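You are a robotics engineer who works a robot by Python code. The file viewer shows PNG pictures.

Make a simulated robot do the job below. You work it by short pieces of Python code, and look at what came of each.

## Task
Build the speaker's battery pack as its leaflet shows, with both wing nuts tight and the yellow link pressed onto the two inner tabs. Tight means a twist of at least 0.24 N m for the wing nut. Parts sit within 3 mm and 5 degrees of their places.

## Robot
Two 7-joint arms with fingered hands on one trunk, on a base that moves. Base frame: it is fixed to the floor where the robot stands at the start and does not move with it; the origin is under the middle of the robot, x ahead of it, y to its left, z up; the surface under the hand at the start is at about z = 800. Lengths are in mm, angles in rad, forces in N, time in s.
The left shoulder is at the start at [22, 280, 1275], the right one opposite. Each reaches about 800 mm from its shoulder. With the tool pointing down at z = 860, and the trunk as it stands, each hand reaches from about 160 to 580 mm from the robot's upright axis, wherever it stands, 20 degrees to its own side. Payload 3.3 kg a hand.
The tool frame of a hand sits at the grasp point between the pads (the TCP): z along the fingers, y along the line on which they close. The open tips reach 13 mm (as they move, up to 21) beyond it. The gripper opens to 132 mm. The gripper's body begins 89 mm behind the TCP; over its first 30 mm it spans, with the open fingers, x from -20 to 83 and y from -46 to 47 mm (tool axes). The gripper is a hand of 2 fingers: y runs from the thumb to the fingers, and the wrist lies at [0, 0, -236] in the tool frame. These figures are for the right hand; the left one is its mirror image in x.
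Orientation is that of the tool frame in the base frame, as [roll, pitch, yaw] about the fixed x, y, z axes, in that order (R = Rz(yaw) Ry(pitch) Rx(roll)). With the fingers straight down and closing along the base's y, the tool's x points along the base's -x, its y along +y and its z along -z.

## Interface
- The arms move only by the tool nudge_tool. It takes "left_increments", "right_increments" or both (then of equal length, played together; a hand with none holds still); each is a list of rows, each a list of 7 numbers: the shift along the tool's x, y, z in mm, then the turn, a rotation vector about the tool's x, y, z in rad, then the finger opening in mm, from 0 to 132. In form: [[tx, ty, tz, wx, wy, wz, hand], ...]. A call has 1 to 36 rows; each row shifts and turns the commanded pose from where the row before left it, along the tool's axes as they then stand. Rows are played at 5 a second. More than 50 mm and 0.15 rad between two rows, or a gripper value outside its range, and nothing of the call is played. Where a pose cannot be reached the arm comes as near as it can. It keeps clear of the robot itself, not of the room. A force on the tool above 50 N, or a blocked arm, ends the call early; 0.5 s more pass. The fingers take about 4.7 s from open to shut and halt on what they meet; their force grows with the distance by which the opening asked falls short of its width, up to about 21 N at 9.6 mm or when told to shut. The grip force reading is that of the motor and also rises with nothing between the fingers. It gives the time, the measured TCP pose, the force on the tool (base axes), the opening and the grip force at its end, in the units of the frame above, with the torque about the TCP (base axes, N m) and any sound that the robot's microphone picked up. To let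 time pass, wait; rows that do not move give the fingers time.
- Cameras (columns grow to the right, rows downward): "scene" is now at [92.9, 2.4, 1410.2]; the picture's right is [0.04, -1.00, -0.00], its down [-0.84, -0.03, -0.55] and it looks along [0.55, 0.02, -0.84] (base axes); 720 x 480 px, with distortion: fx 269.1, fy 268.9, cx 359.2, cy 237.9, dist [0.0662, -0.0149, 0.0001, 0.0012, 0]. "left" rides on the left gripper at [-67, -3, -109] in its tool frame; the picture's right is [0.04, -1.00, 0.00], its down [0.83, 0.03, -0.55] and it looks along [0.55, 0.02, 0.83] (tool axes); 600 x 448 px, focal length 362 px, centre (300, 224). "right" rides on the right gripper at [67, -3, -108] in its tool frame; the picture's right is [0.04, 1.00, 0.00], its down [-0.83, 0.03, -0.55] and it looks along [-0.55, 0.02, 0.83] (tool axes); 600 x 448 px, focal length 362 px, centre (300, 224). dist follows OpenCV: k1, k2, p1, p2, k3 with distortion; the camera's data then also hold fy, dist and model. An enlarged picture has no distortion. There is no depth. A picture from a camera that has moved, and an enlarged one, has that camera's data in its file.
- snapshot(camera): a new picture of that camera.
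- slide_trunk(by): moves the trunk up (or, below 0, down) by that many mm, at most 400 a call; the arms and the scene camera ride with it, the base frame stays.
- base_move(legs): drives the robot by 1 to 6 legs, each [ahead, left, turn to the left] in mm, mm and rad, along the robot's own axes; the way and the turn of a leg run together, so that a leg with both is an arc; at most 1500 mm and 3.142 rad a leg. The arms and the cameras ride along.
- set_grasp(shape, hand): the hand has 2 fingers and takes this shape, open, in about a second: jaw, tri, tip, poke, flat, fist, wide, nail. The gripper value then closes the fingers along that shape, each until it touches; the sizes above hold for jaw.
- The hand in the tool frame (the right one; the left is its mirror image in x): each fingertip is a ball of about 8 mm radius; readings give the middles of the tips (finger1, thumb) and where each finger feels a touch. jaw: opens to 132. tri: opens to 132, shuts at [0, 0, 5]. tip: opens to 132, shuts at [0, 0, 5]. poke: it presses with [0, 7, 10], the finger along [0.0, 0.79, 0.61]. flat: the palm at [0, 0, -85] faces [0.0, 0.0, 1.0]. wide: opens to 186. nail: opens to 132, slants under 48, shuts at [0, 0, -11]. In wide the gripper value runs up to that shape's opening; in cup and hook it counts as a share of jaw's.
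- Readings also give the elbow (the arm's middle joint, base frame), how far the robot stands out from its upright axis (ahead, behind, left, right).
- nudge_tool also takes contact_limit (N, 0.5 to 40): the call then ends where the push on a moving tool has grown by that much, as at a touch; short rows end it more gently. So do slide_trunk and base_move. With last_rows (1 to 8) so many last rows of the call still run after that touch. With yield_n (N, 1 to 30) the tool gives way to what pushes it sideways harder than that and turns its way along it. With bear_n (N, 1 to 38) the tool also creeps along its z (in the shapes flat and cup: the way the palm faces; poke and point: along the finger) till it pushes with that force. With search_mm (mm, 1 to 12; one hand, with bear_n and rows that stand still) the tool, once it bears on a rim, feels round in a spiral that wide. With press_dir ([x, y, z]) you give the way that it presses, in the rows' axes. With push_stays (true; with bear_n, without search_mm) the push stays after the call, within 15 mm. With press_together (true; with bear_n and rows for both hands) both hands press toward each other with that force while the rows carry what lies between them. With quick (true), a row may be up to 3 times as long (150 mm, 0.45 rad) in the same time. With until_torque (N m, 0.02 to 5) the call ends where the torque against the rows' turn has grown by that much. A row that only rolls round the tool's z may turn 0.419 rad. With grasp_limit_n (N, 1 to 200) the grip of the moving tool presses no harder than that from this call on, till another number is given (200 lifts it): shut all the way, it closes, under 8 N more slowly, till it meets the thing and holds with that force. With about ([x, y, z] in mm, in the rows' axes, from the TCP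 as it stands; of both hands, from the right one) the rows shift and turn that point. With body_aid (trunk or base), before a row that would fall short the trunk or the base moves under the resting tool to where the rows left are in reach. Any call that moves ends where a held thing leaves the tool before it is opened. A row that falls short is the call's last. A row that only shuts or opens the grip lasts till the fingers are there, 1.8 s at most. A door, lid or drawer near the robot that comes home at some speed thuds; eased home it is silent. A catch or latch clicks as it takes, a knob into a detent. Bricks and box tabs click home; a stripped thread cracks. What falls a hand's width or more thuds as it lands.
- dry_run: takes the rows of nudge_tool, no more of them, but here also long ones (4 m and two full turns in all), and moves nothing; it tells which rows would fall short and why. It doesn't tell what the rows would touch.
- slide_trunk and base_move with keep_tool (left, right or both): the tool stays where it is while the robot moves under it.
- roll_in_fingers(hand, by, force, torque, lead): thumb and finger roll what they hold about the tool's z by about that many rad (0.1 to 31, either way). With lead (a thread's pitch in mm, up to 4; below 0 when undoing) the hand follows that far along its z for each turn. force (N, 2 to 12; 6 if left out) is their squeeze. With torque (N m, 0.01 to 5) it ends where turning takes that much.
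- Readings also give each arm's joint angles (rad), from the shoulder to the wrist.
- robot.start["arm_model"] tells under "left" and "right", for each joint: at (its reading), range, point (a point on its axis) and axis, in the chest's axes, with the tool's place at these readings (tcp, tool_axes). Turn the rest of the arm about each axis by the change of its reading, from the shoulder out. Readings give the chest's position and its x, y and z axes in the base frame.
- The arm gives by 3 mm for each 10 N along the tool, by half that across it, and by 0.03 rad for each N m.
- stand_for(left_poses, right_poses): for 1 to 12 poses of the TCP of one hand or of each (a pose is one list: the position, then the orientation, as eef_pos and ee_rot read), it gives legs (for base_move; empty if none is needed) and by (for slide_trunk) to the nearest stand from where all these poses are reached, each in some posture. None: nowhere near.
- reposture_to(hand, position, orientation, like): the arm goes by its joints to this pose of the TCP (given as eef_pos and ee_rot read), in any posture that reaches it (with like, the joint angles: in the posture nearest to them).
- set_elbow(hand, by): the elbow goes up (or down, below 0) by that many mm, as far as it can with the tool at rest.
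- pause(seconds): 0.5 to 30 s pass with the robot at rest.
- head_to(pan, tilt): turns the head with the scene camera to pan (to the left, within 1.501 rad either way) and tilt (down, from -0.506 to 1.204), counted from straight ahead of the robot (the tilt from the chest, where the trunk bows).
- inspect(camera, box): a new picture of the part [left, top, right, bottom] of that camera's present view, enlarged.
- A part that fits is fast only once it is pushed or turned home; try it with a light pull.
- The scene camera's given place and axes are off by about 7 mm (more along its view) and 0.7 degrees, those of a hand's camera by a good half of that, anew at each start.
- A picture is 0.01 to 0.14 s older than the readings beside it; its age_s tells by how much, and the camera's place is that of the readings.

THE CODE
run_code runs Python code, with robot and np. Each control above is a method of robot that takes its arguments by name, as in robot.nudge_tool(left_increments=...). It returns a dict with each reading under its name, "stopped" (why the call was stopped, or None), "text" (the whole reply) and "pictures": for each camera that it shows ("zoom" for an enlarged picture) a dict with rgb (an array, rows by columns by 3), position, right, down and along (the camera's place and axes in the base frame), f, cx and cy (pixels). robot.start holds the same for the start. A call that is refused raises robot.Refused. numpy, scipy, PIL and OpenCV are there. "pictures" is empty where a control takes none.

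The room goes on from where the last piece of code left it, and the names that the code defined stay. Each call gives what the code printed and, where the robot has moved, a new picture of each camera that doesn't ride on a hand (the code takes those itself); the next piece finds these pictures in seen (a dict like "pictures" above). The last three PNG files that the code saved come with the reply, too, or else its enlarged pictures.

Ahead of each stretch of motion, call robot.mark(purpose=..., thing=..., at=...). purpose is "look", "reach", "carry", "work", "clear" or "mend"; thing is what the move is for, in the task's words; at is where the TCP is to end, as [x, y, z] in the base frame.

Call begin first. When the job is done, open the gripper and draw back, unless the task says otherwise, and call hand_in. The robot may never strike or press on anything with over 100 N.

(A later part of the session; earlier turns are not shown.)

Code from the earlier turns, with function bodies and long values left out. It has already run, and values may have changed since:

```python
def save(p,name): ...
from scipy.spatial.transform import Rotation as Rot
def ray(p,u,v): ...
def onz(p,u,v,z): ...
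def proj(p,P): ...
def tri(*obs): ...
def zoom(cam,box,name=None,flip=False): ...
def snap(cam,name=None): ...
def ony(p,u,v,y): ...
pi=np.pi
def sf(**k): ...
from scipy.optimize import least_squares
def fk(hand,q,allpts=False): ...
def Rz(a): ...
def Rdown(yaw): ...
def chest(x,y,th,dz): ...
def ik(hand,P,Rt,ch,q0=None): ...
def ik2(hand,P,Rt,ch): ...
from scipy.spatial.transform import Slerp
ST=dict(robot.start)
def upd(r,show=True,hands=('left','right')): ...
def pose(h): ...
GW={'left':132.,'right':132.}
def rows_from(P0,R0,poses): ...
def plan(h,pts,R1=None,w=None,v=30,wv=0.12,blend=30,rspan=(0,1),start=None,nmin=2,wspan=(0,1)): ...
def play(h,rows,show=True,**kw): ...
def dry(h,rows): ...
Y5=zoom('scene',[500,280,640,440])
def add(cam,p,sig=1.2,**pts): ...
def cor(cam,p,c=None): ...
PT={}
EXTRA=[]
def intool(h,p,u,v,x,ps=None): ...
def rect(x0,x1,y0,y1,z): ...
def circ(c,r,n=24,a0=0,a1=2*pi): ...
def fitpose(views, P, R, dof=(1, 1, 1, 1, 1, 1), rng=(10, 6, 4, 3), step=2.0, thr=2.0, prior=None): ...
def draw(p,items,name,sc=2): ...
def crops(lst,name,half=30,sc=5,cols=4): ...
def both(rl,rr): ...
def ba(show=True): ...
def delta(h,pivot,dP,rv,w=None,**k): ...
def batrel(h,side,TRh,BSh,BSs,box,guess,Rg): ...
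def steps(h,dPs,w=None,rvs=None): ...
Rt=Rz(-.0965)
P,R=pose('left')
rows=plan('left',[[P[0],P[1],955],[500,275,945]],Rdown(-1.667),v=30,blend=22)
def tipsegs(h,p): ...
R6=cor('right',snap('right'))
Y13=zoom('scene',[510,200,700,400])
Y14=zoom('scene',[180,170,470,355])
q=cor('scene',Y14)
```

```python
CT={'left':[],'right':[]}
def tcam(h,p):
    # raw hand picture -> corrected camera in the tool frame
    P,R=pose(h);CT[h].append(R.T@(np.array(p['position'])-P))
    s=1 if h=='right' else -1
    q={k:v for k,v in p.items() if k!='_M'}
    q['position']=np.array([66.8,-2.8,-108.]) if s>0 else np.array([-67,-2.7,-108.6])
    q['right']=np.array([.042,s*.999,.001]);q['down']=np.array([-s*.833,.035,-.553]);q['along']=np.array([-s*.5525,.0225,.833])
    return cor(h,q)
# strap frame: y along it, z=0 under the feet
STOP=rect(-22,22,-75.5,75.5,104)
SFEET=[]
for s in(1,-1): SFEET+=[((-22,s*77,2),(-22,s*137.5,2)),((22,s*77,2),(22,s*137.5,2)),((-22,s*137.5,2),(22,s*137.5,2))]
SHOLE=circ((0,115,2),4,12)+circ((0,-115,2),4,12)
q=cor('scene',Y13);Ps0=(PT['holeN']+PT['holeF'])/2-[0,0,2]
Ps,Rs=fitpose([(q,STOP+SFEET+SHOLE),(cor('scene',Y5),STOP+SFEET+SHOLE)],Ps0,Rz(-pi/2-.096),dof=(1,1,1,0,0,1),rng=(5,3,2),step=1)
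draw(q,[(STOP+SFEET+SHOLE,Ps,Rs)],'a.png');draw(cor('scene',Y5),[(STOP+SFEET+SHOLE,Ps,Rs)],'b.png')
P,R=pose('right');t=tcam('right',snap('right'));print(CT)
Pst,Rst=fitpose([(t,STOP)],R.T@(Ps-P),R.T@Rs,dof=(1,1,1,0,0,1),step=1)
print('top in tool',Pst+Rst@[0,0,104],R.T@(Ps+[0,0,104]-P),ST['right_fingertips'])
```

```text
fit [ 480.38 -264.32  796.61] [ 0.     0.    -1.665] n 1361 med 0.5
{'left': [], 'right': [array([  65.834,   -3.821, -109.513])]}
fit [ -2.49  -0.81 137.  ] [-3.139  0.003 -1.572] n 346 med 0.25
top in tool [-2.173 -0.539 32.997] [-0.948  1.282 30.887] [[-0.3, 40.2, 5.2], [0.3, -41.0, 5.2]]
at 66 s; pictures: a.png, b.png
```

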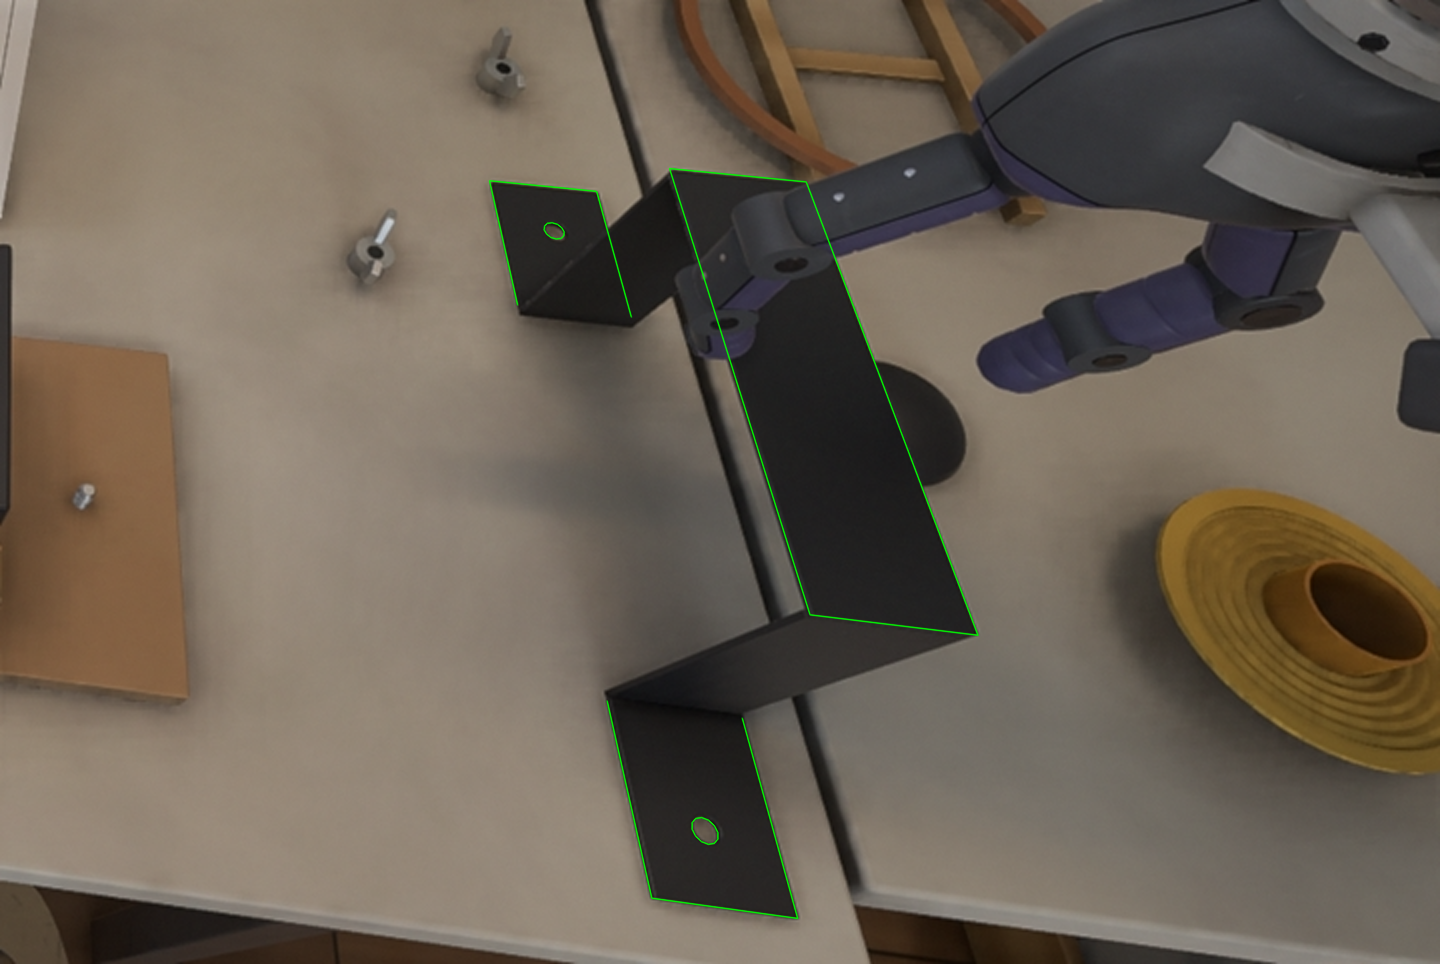

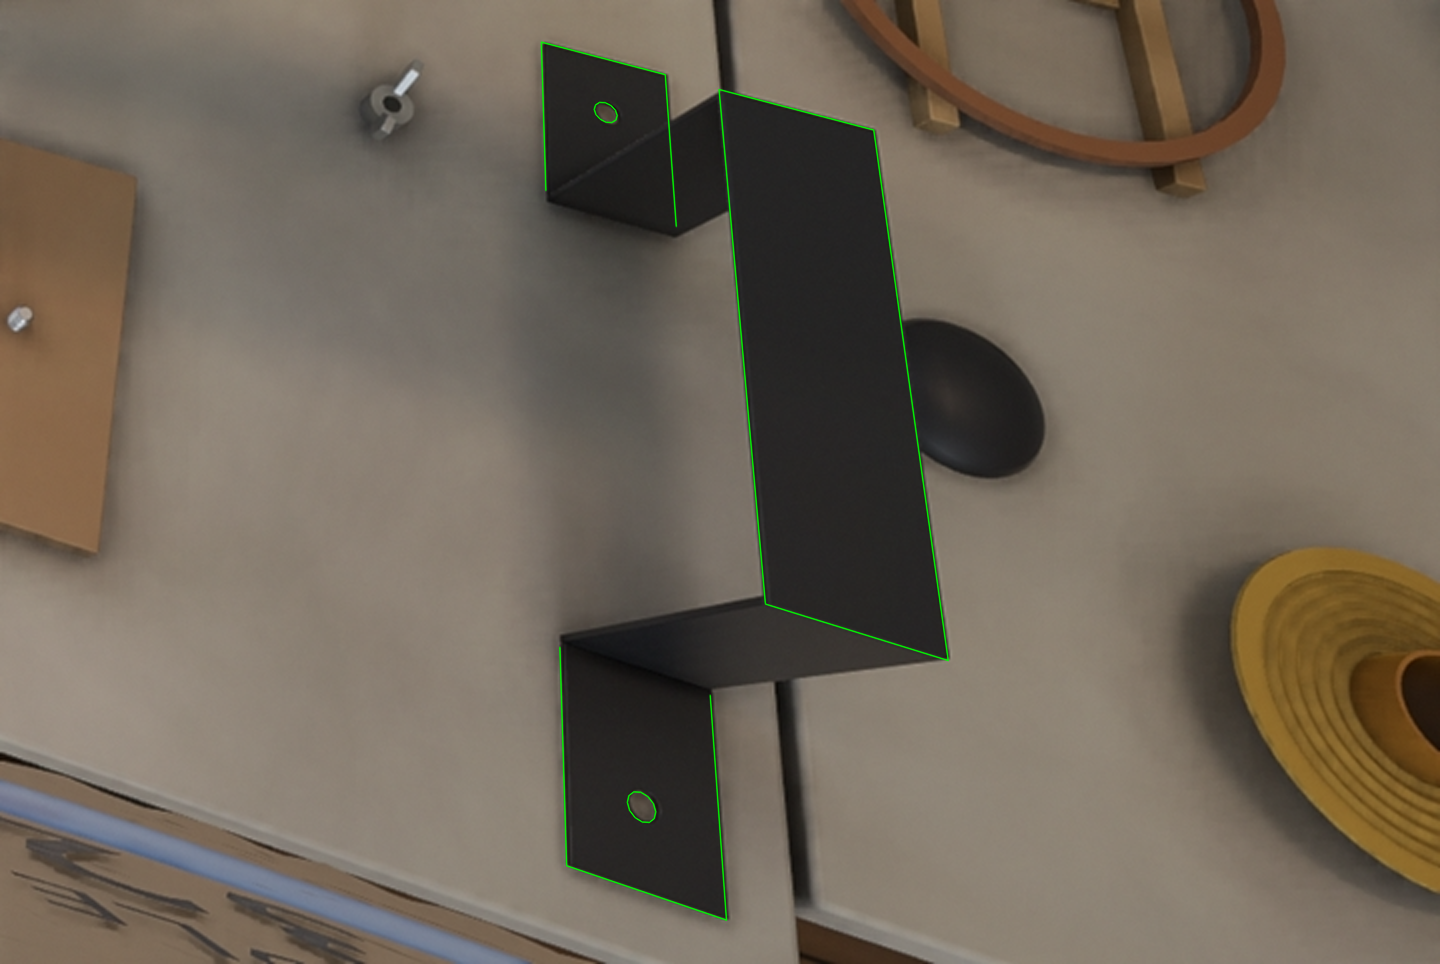

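```python
robot.mark(purpose='reach',thing='strap',at=[480.7,-266,905])
rows=[[-.3,0,4,0,0,0,62],[-.5,.2,9,0,0,0,59],[-.4,.2,9,0,0,0,56],[-.1,0,4,0,0,0,54]]
d=dry('right',rows)
if 'every row' in d['text']:
    r=play('right',rows+[[0,0,0,0,0,0,30]]*2);print(r['right_fingertips'])
    t=tcam('right',snap('right','a.png'))
    Pst,Rst=fitpose([(t,STOP)],Pst+[1.3,0,-26],Rst,step=1)
    print('top in tool',Pst+Rst@[0,0,104]);zoom('scene',[510,200,700,400],'b.png')
```

```text
4 rows; dry: every row is in reach
right fingertips at the last pose, as now bent (base frame): [[485.0, -227.0, 901.0], [477.0, -307.0, 901.0]]
t 69.3 stopped: None
  > left_mean force: [0.15, -0.04, -0.3]
  > right_mean force: [0.0, -0.07, 0.02]
  > right_touch: [[0.2, 27.6, -11.4], [-0.2, -14.6, -4.1]]
  > right joints allow a turn about the tool's z of: [1.571, -4.363]
  right [480.7, -267.4, 905.3] [3.141, -0.003, 3.047] F [-0.2, 0.2, -0.1] T [-0.08, 0.02, 0.0] w 17.5 g 0.4 q [2.248, 0.944, -2.135, 2.311, -1.311, 0.246, 1.386]
[[-0.2, 19.1, 5.7], [0.0, -17.9, 4.8]]
fit [119.     9.34   2.49] [2.593 0.545 0.432] n 1 med 0.0
top in tool [ 99.927 -59.166 -73.397]
at 69 s; pictures: scene, a.png, b.png
```

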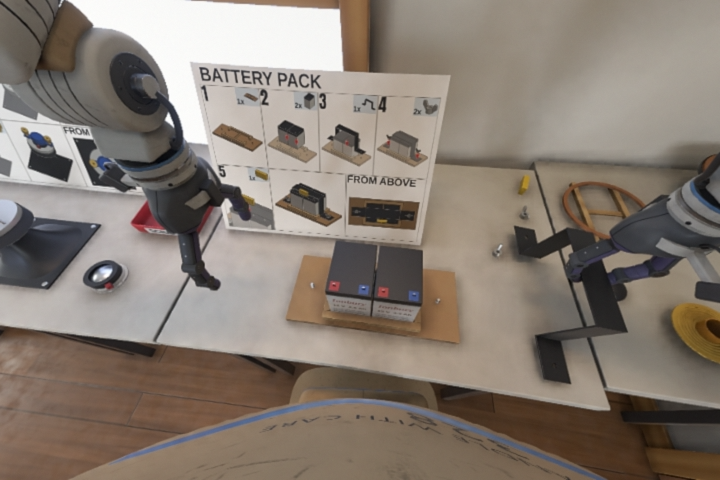

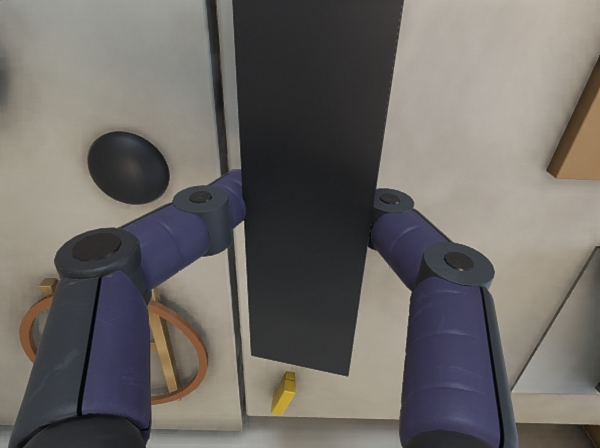

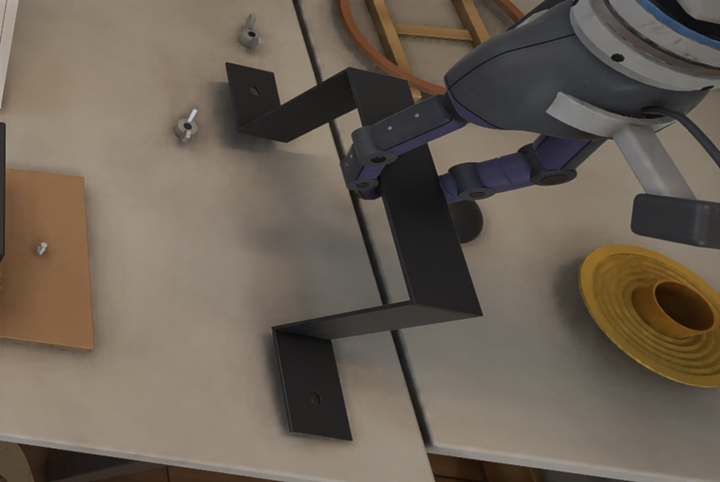

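```python
q=cor('scene',zoom('scene',[510,200,700,400]))
obj=np.array([(-22,137.5,2),(22,137.5,2),(-22,-137.5,2),(22,-137.5,2),(-22,75.5,104),(22,75.5,104),(-22,-75.5,104),(22,-75.5,104)],float)
uv=np.array([(226,62),(274,72),(290,431),(352,440),(349,68),(407,80),(413,301),(482,315)],float)
def pnp(p,obj,uv,P,R):
    s=least_squares(lambda x:(proj(p,obj@(Rot.from_rotvec(x[3:]).as_matrix()@R).T+P+x[:3])-uv).ravel(),np.zeros(6),x_scale=[1,1,1,.01,.01,.01])
    print('pnp rms',np.sqrt((s.fun**2).mean()));return P+s.x[:3],Rot.from_rotvec(s.x[3:]).as_matrix()@R
Ps1,Rs1=pnp(q,obj,uv,Ps,Rs)
Ps1,Rs1=fitpose([(q,STOP+SFEET+SHOLE)],Ps1,Rs1,rng=(3,2),step=1)
print((obj-[0,0,2])@Rs1.T+Ps1,Rot.from_matrix(Rs1@Rs.T).as_rotvec(),Ps1+Rs1@[0,0,104])
draw(q,[(STOP+SFEET+SHOLE,Ps1,Rs1)],'a.png')
```

```text
pnp rms 0.6353951708625698
fit [ 488.79 -236.95  812.47] [ 0.074  0.207 -1.637] n 625 med 0.44
[[ 626.899 -226.692  826.986]
 [ 624.03  -269.658  817.952]
 [ 353.548 -204.235  806.987]
 [ 350.679 -247.202  797.953]
 [ 556.317 -241.963  922.028]
 [ 553.448 -284.93   912.993]
 [ 406.222 -229.633  911.047]
 [ 403.354 -272.599  902.012]] [ 0.2  -0.09  0.02] [ 479.66  -257.68   913.972]
at 69 s; pictures: a.png
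```

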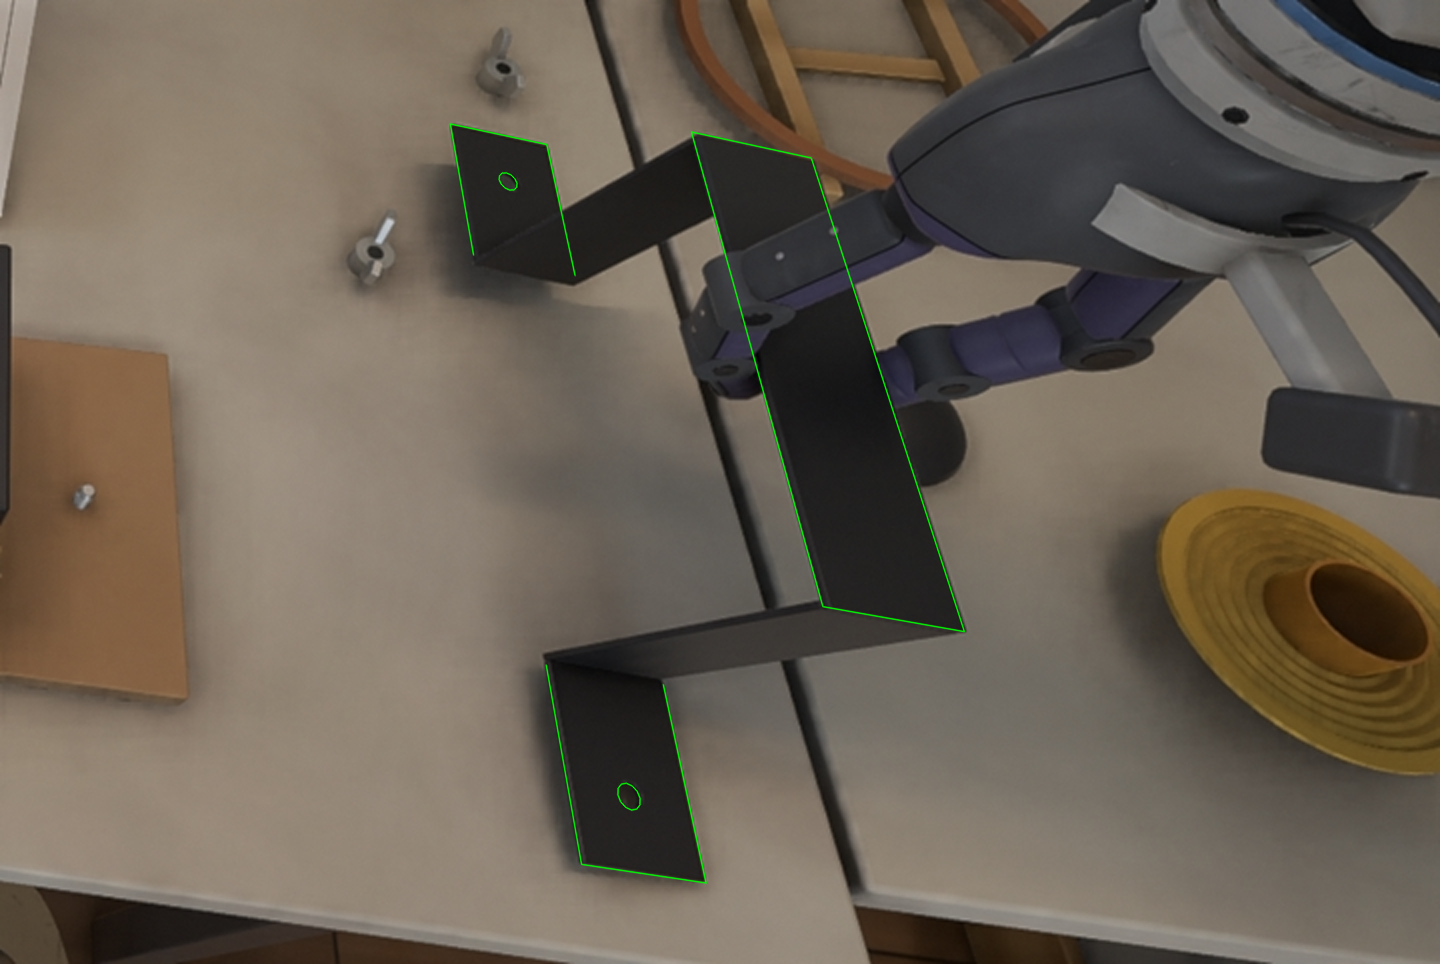

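```python
robot.mark(purpose='mend',thing='strap',at=[488,-238,892])
u=np.array([.1,.2,.25,.25,.2])
dP=[np.array([8,21,-13])*x for x in u]+[[0,2,0]]*4
r=play('right',steps('right',dP,w=[30,30,30,30,30,36,42,48,54]))
r=play('right',[[0,0,0,0,0,0,68]]);print(r['right_fingertips'])
q=cor('scene',zoom('scene',[490,200,680,400]));snap('right','b.png')
Ps2,Rs2=fitpose([(q,STOP+SFEET+SHOLE)],[488.5,-236,796.6],Rz(-1.645),dof=(1,1,1,0,0,1),rng=(12,8,5,3,2),step=1)
draw(q,[(STOP+SFEET+SHOLE,Ps2,Rs2)],'a.png',1)
```

```text
t 72.2 stopped: None
  > right joints allow a turn about the tool's z of: [1.396, -4.363]
  right [488.5, -236.9, 892.6] [3.139, -0.003, 3.047] F [0.1, 0.4, 0.6] T [0.01, 0.0, 0.03] w 54.9 g 0.1 q [2.166, 0.838, -2.103, 2.293, -1.255, 0.206, 1.482]
t 73.0 stopped: None
  > left_mean force: [0.05, 0.45, 0.03]
  > right_mean force: [-0.06, -0.21, 0.36]
  > right joints allow a turn about the tool's z of: [1.396, -4.363]
  right [488.6, -236.8, 892.7] [3.139, -0.003, 3.047] F [-0.6, -0.3, -0.1] T [-0.02, 0.0, -0.01] w 67.2 g 0.1 q [2.166, 0.838, -2.103, 2.293, -1.255, 0.206, 1.482]
[[-0.1, 41.7, 5.8], [-0.3, -41.2, 4.4]]
fit [ 486.22 -235.11  796.62] [ 0.     0.    -1.731] n 286 med 0.75
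at 73 s; pictures: scene, b.png, a.png
```

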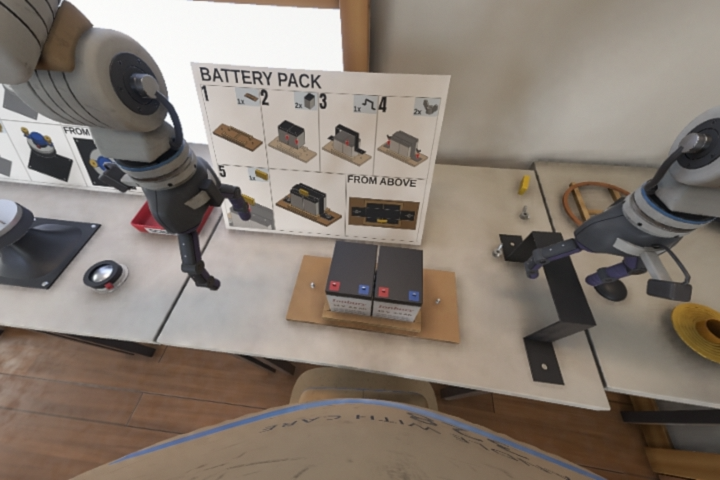

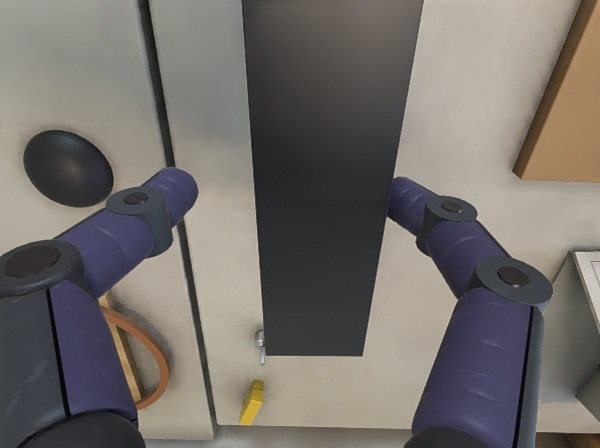

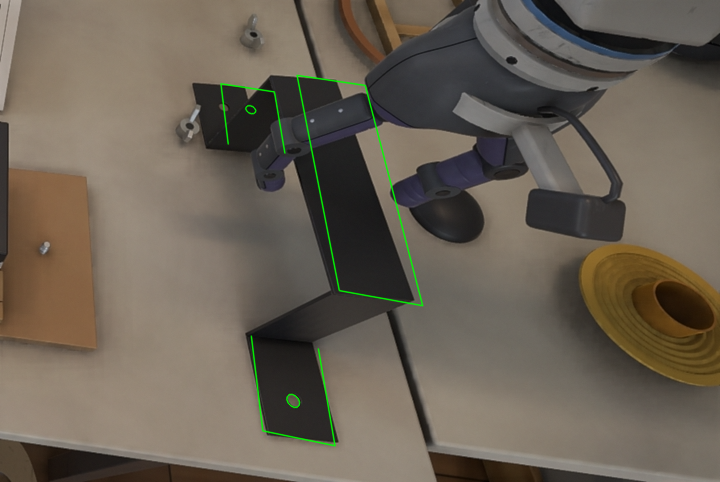

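```python
def strapsegs(p,P,R,top=True):
    c=R.T@(p['position']-P);S=[]
    for sx in(1,-1):
        dz=-2 if sx*c[0]>22 else 0
        if top: S.append(((sx*22,-73,104+dz),(sx*22,73,104+dz)))
        for s in(1,-1):
            if s*c[1]>70 or sx*c[0]>22: S.append(((sx*22,s*78,2+dz),(sx*22,s*137.5,2+dz)))
            else: S.append(((sx*22,s*118,2+dz),(sx*22,s*137.5,2+dz)))
    for s in(1,-1):
        dz=-2 if s*c[1]>137 else 0
        S.append(((-22,s*137.5,2+dz),(22,s*137.5,2+dz)))
    return S
obj=np.array([(-22,137.5,2),(22,137.5,2),(-22,-137.5,2),(22,-137.5,2),(-22,75.5,104),(22,75.5,104),(-22,-75.5,104),(22,-75.5,104)],float)
uv=np.array([(194,83),(246,87),(267,434),(338,442),(271,75),(336,81),(333,291),(414,301)],float)
Ps2,Rs2=pnp(q,obj,uv,Ps,Rs)
sg=strapsegs(q,Ps2,Rs2)
Ps2,Rs2=fitpose([(q,sg)],Ps2,Rs2,rng=(3,2),step=1)
draw(q,[(sg+SHOLE,Ps2,Rs2)],'a.png',2);print(Ps2+Rs2@[0,0,104],onz(q,188,125,804.6))
t=tcam('right',snap('right'));P,R=pose('right')
Pst,Rst=fitpose([(t,STOP)],R.T@(Ps2-P),R.T@Rs2,dof=(1,1,1,0,0,1),step=1,rng=(12,8,4,3));print(P+R@(Pst+Rst@[0,0,104]),Rot.from_matrix(R@Rst).as_euler('xyz'))
```

```text
pnp rms 0.5048376752033246
fit [ 488.24 -226.57  793.44] [ 0.011  0.002 -1.627] n 499 med 0.22
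[ 487.11  -226.728  897.435] [ 579.565 -193.964  804.6  ]
fit [ 0.53 10.22 97.7 ] [-3.128  0.001 -1.603] n 344 med 0.38
[ 487.637 -226.439  899.018] [ 0.011  0.002 -1.633]
at 73 s; pictures: a.png
```

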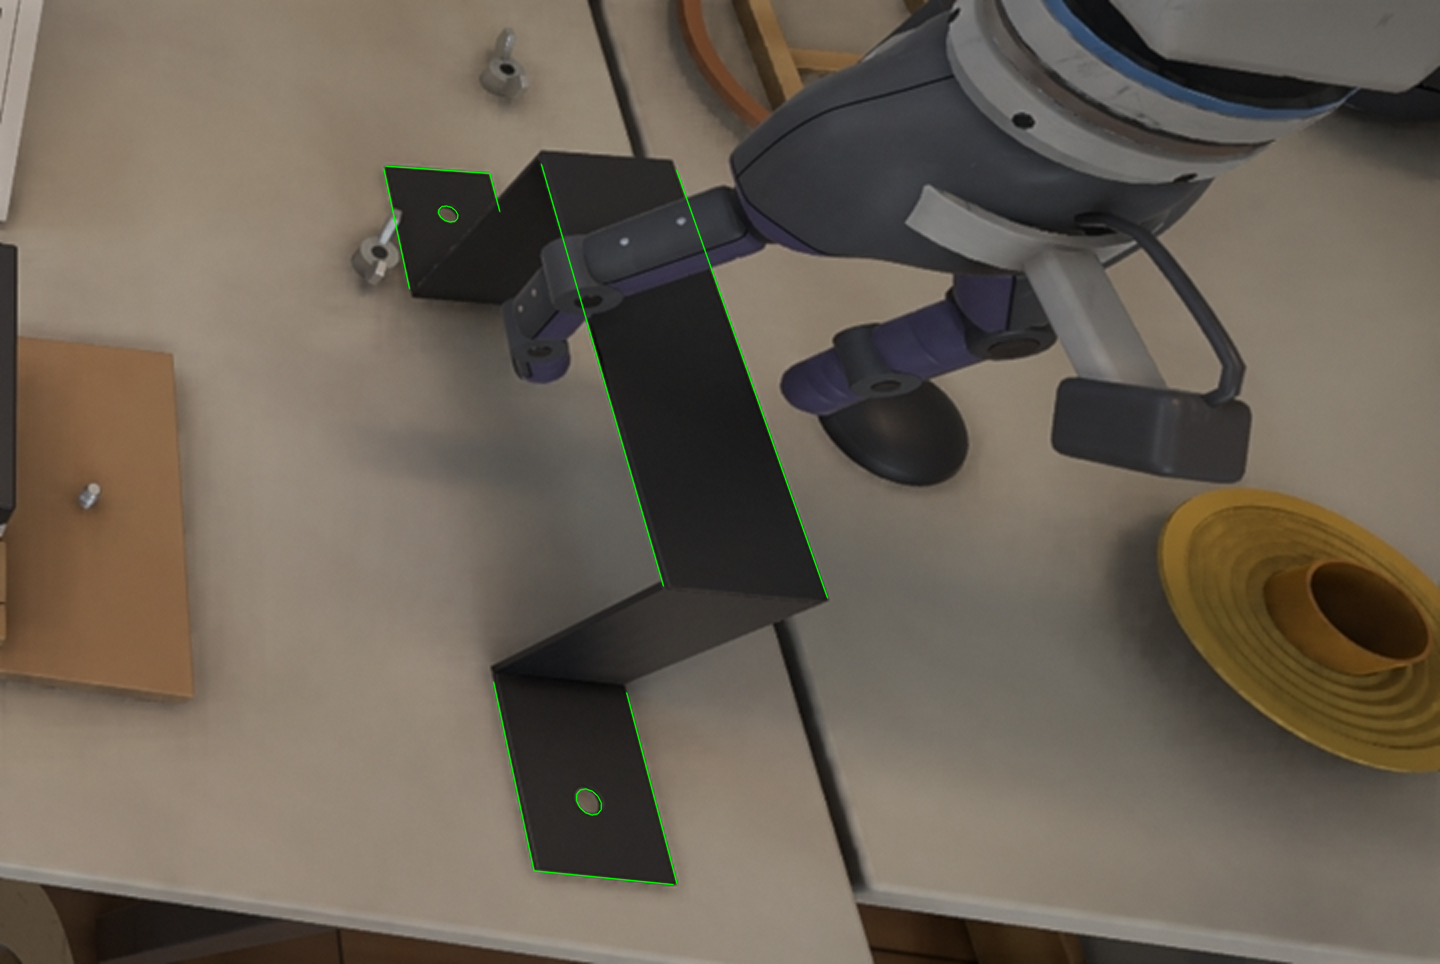

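```python
robot.mark(purpose='mend',thing='strap',at=[487.6,-226.5,930])
rows=plan('right',[[487.8,-227.5,895],[487.6,-226.5,931]],Rdown(-1.629),v=10,wv=.145,blend=5,rspan=(.72,1))
print(len(rows))
P,R=pose('right');R1_=Rdown(-1.629);sl=Slerp([0,1],Rot.from_matrix([R,R1_]))
ps=[(np.array([488.2,-232,894.]),R,68),(np.array([487.8,-227.5,901.]),R,68),(np.array([487.6,-226.5,914.]),R,72),(np.array([487.6,-226.5,924.]),sl(.03).as_matrix(),78)]
us=np.r_[np.linspace(.1,.92,10),.98,1]
for i,u in enumerate(us): ps.append((np.array([487.6,-226.5,min(931,928+i)]),sl(u).as_matrix(),min(132,84+6*i)))
rows=rows_from(P,R,ps);d=dry('right',rows+[[0,0,45,0,0,0,132]])
if 'every row' in d['text']:
    r=play('right',rows)
    r=upd(robot.set_grasp(shape='wide',hand='right'),hands=('right',));GW['right']=186;print(r['right_fingertips'])
    snap('right','a.png');zoom('scene',[450,150,720,400],'b.png')
```

```text
42
17 rows; dry: every row is in reach
right fingertips at the last pose, as now bent (base frame): [[446.0, -225.0, 881.0], [530.0, -230.0, 881.0]]
t 76.5 stopped: None
  > right joints allow a turn about the tool's z of: [2.967, -2.793]
  right [486.7, -227.6, 931.5] [3.139, -0.001, -1.631] F [0.4, 0.3, 0.1] T [0.0, 0.0, 0.0] w 131.9 g 0.1 q [2.295, 0.805, -2.087, 2.304, -1.265, 0.342, -0.084]
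t 77.4 stopped: None
  right [486.6, -227.7, 931.6] [3.139, -0.001, -1.635] F [-0.2, -0.8, -0.5] T [-0.03, -0.02, 0.02] w 185.1 g 0.0 q [2.297, 0.805, -2.087, 2.304, -1.265, 0.342, -0.082]
[[-0.2, 102.6, -12.1], [-0.5, -100.8, -14.7]]
at 77 s; pictures: scene, a.png, b.png
```

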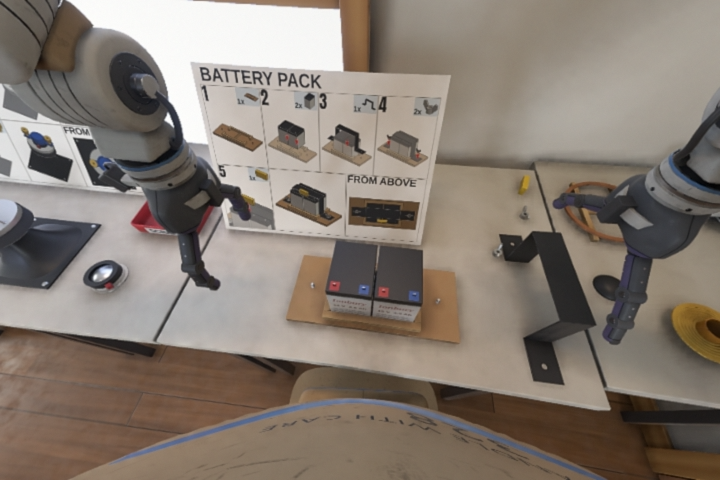

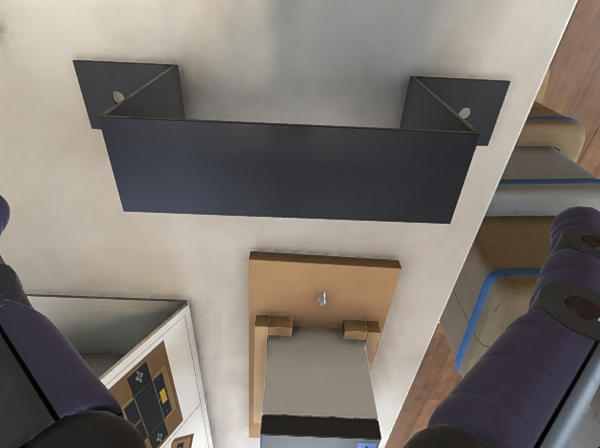

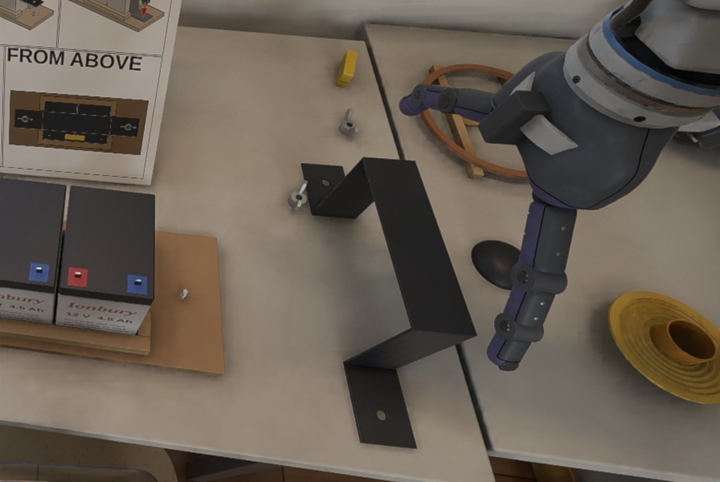

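```python
def strapsegs2(p,P,R):
    c=R.T@(p['position']-P);sx=np.sign(c[0]);S=[((sx*22,-73,102),(sx*22,73,102)),((-sx*22,-73,104),(-sx*22,73,104))]
    for s in(1,-1):
        S+=[((sx*22,s*76,0),(sx*22,s*137.5,0)),((-22,s*137.5,2),(22,s*137.5,2)),((-20,s*75.5,104),(20,s*75.5,104)),((sx*20,s*73.5,0),(-sx*15,s*73.5,0))]
    return S
t=tcam('right',snap('right'));P,R=pose('right')
Pst,Rst=R.T@(np.array([487.6,-226.5,795])-P),R.T@Rz(-1.629);sg=strapsegs2(t,Pst,Rst)
Pst,Rst=fitpose([(t,sg)],Pst,Rst,step=1);top=Pst+Rst@[0,0,104];print(top)
draw(t,[(sg+SHOLE,Pst,Rst)],'c.png',2)
robot.mark(purpose='reach',thing='strap',at=[487.6,-226.5,890])
if np.abs(top[:2]).max()<4:
    rows=plan('right',P+R@[top[0],top[1],top[2]+9],w=168,v=12)
    r=play('right',rows);print(r['right_fingertips'])
    snap('right','a.png');zoom('scene',[450,150,720,400],'b.png')
```

```text
fit [ -3.47  -1.15 135.51] [-3.14   0.004  0.001] n 641 med 0.3
[-3.93  -1.023 31.511]
t 79.1 stopped: None
  > right joints allow a turn about the tool's z of: [2.967, -2.967]
  right [488.2, -221.8, 890.3] [3.138, -0.001, -1.635] F [0.6, -0.4, -0.7] T [-0.02, -0.01, 0.02] w 166.7 g 0.1 q [2.164, 0.78, -2.115, 2.295, -1.215, 0.199, -0.068]
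[[-0.2, 89.9, -5.8], [0.4, -92.0, -7.3]]
at 79 s; pictures: scene, c.png, a.png, b.png
```

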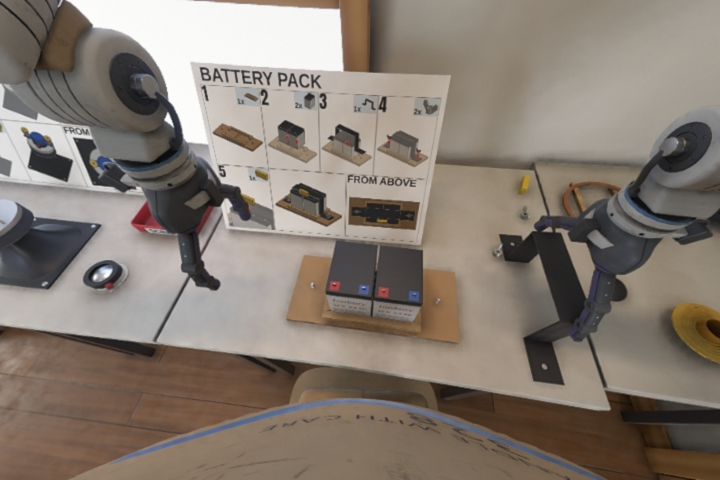

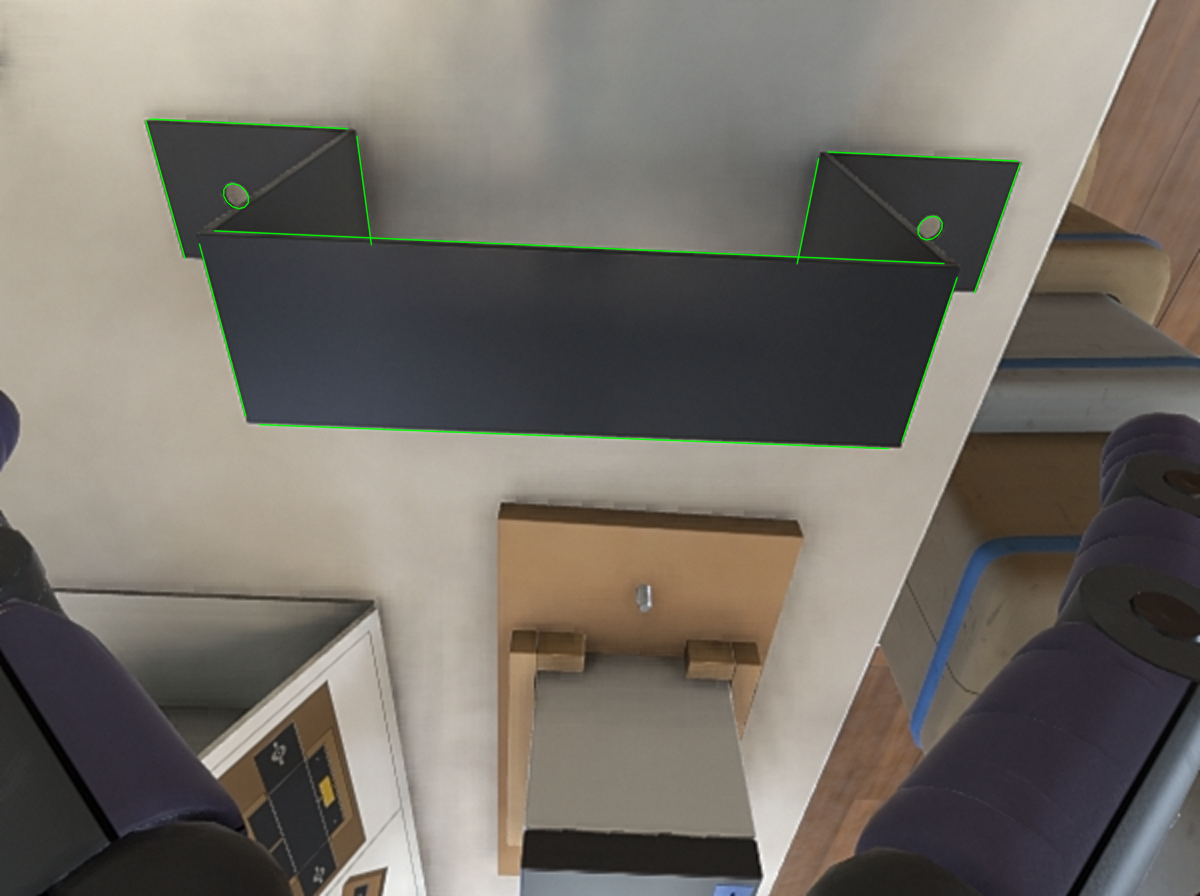

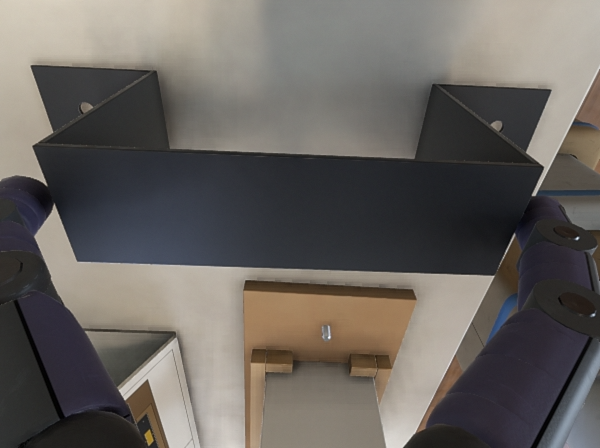

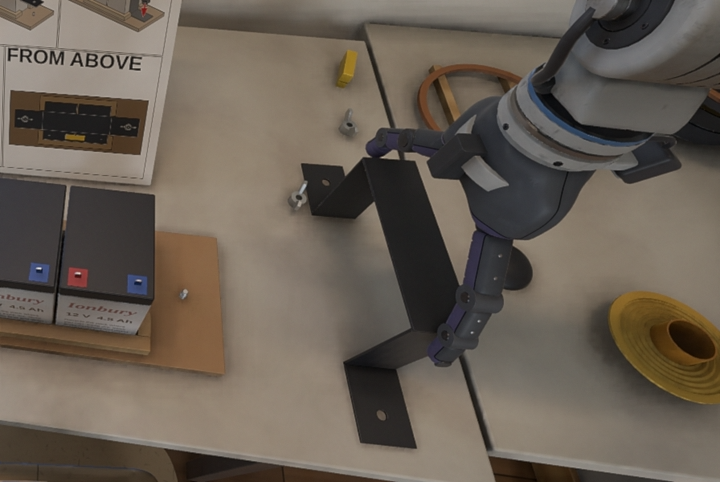

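```python
r=play('right',[[.7,0,2,0,0,0,160],[0,0,0,0,0,0,138],[0,0,0,0,0,0,138]],grasp_limit_n=8);print(r['right_fingertips'])
t=tcam('right',snap('right'))
Pst=np.array([0,0,93.]);sg=strapsegs2(t,Pst,Rst);Pst,Rst=fitpose([(t,sg)],Pst,Rst,step=1);print(Pst+Rst@[0,0,104])
draw(t,[(sg,Pst,Rst)],'a.png',1)
```

```text
t 80.1 stopped: None
  > left_mean force: [-0.16, 0.07, -0.16]
  > right_mean force: [-1.34, 0.18, 1.75]
  > right_touch: [[0.7, 75.8, -14.4], [0.3, -75.0, -16.1]]
  > right joints allow a turn about the tool's z of: [2.967, -2.967]
  right [488.8, -223.6, 888.5] [3.135, 0.0, -1.633] F [-1.2, -0.7, 1.7] T [-0.03, 0.09, -0.01] w 158.9 g 8.1 q [2.159, 0.782, -2.119, 2.292, -1.215, 0.195, -0.073]
[[0.1, 84.6, -2.4], [-0.7, -83.4, -1.0]]
fit [ 0.91 -1.47 92.94] [-3.137  0.005  0.   ] n 626 med 0.48
[  0.406  -1.012 -11.053]
at 80 s; pictures: scene, a.png
```

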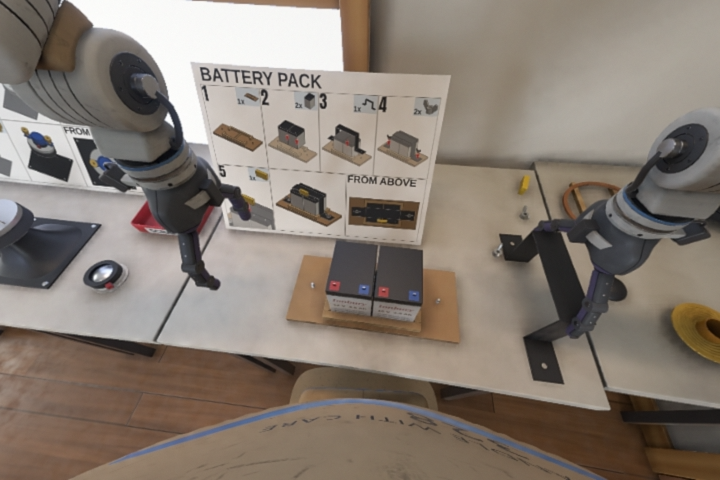

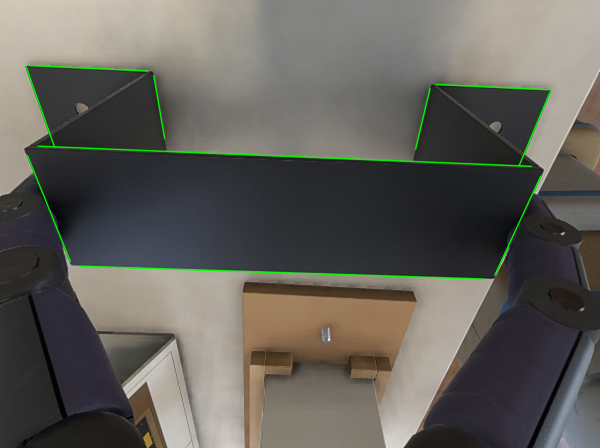

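```python
robot.mark(purpose='carry',thing='strap',at=[480,53,1010])
r=play('right',steps('right',[[0,0,3],[0,0,6],[0,0,6],[0,0,3]]));print(r['right_fingertips'])
t=tcam('right',snap('right','a.png'))
Pst,Rst=fitpose([(t,sg)],Pst,Rst,step=1);print(Pst+Rst@[0,0,104])
EXTRA.append(lambda X,C:(np.mean([X[n][2] for n in('tFL','tFR','tNL','tNR')])-903.6)/.6)
ba(show=['studL','studR','nut1','nut2','bFL','holeN','Rred','RbNL'])
Q7=zoom('right',[225,245,435,390],'b.png');QL4=zoom('left',[150,150,480,400],'c.png')
```

```text
t 81.4 stopped: None
  > right_touch: [[0.1, 76.5, 2.9], [-0.3, -74.3, 3.0]]
  > right joints allow a turn about the tool's z of: [2.967, -2.967]
  right [489.6, -222.9, 907.7] [3.137, 0.0, -1.633] F [0.4, -0.4, 0.7] T [-0.01, 0.04, -0.02] w 151.9 g 5.8 q [2.225, 0.782, -2.119, 2.297, -1.222, 0.258, -0.072]
[[-0.3, 81.0, 0.3], [0.1, -81.5, -0.2]]
fit [ 3.98  2.17 96.16] [ 3.069  0.045 -0.017] n 363 med 0.29
[-0.8   -5.298 -7.466]
scene [ 3.853 -6.609  8.09 ] [-0.231 -0.416  0.387] +- [1.433 1.451 1.553] [0.117 0.121 0.122]
left [-1.94   0.251 -1.277] [-0.03  -0.103 -0.165] +- [1.347 1.281 1.401] [0.188 0.195 0.163]
right [ 3.084  3.326 -2.606] [-0.339  0.059 -0.146] +- [0.749 0.92  1.226] [0.112 0.103 0.119]
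RbNL [ 710.  -129.3  799.5] [0.9 0.7 1.4]
Rred [ 731.9 -207.   899.1] [0.7 0.7 1.1]
bFL [558.6 195.8 809.3] [1.  0.9 1.2]
holeN [ 366.3 -254.9  799.9] [0.9 1.  1.2]
nut1 [ 578.3 -194.9  807.9] [0.6 0.6 1.2]
nut2 [ 675.7 -274.5  807.8] [0.7 0.8 1.2]
studL [490.9 167.4 821.6] [0.9 0.8 1.2]
studR [469.  -61.5 821.5] [0.7 0.6 1.2]
rms 0.4554784793599665 []
at 81 s; pictures: scene, a.png, b.png, c.png
```

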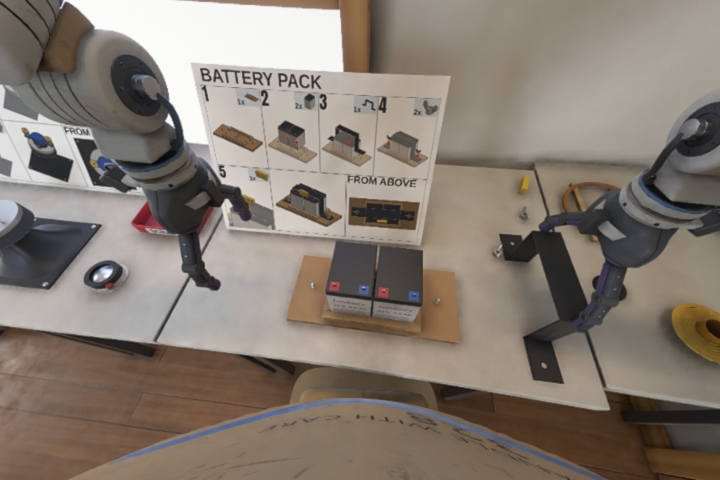

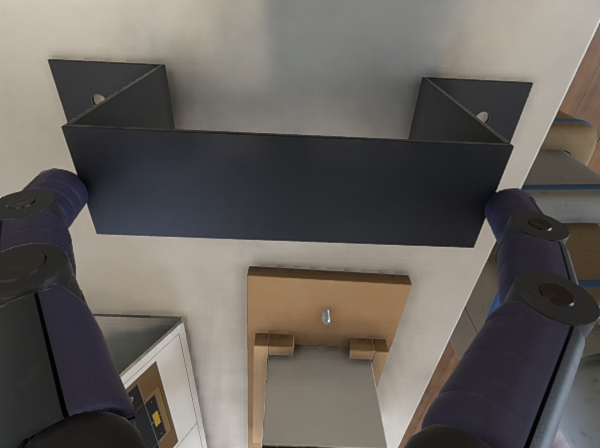

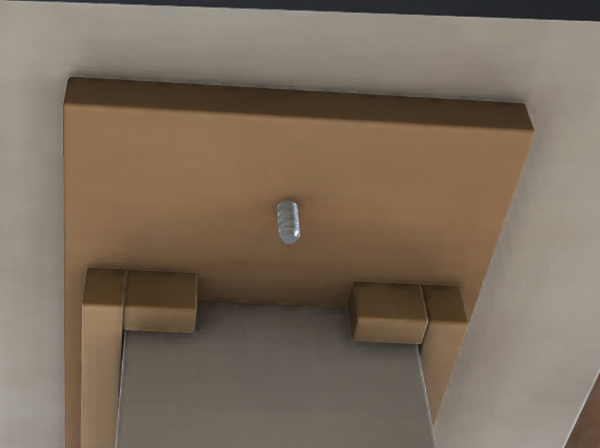

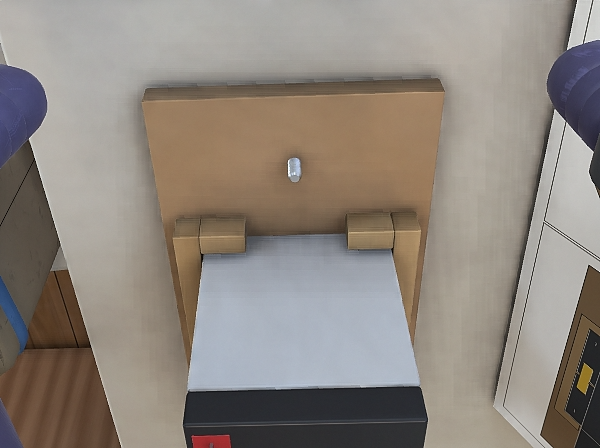

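```python
Y15=zoom('scene',[270,225,480,355],'c.png');Q8=snap('right')
robot.mark(purpose='mend',thing='strap',at=[488.3,-224.5,925])
r=play('right',[[0,0,0,0,0,0,168]],show=False)
r=play('right',steps('right',[[0,0,6],[0,0,10],[0,0,5]]),show=False)
r=upd(robot.set_grasp(shape='jaw',hand='right'),hands=('right',));GW['right']=132
rows=plan('right',[488.3,-224.5,924],Rdown(pi-.06),w=60,wv=.145)
r=play('right',rows);print(r['right_fingertips'])
R7=snap('right','a.png');t=tcam('right',R7);P,R=pose('right')
Pst,Rst=fitpose([(t,STOP)],R.T@(np.array([488.3,-224.5,800])-P),R.T@Rz(-1.631),dof=(1,1,1,0,0,1),step=1,rng=(12,8,4,3));print(Pst+Rst@[0,0,104])
def tips_t(h,t):
    out=[]
    for c in ST[h+'_fingertips']:
        c=np.array(c);d=c-t['position'];d/=np.linalg.norm(d);a=np.cross(d,[0,0,1]);a/=np.linalg.norm(a);b=np.cross(d,a)
        pp=[c+8*(a*np.cos(x)+b*np.sin(x)) for x in np.linspace(0,2*pi,25)];out+=[(pp[i],pp[i+1]) for i in range(24)]
    return (out,np.zeros(3),np.eye(3))
draw(t,[(STOP,Pst,Rst),tips_t('right',t)],'a.png');print(CT)
```

```text
t 84.2 stopped: None
  right [488.7, -224.0, 928.8] [3.14, 0.0, -1.636] F [0.3, -0.3, 0.3] T [0.0, -0.04, -0.02] w 132.0 g 0.1 q [2.278, 0.787, -2.089, 2.3, -1.251, 0.326, -0.068]
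t 87.5 stopped: None
  > right joints allow a turn about the tool's z of: [1.396, -4.538]
  right [488.9, -223.8, 923.2] [3.141, 0.005, 3.084] F [-0.7, -0.8, -0.5] T [0.0, -0.03, 0.02] w 77.6 g 0.1 q [2.234, 0.799, -2.051, 2.307, -1.278, 0.298, 1.503]
[[0.7, 37.2, 5.6], [0.1, -58.1, 5.4]]
fit [ -0.98  -3.79 124.69] [ 3.137  0.001 -1.564] n 346 med 0.25
[-1.498 -3.728 20.689]
{'left': [], 'right': [array([  65.834,   -3.821, -109.513]), array([  66.267,   -1.571, -108.903]), array([  66.518,   -1.879, -108.806]), array([  66.892,   -5.218, -107.447]), array([  66.078,   -3.294, -109.424]), array([  68.692,   -3.377, -109.117]), array([  65.499,   -2.942, -107.631])]}
at 88 s; pictures: scene, c.png, a.png
```

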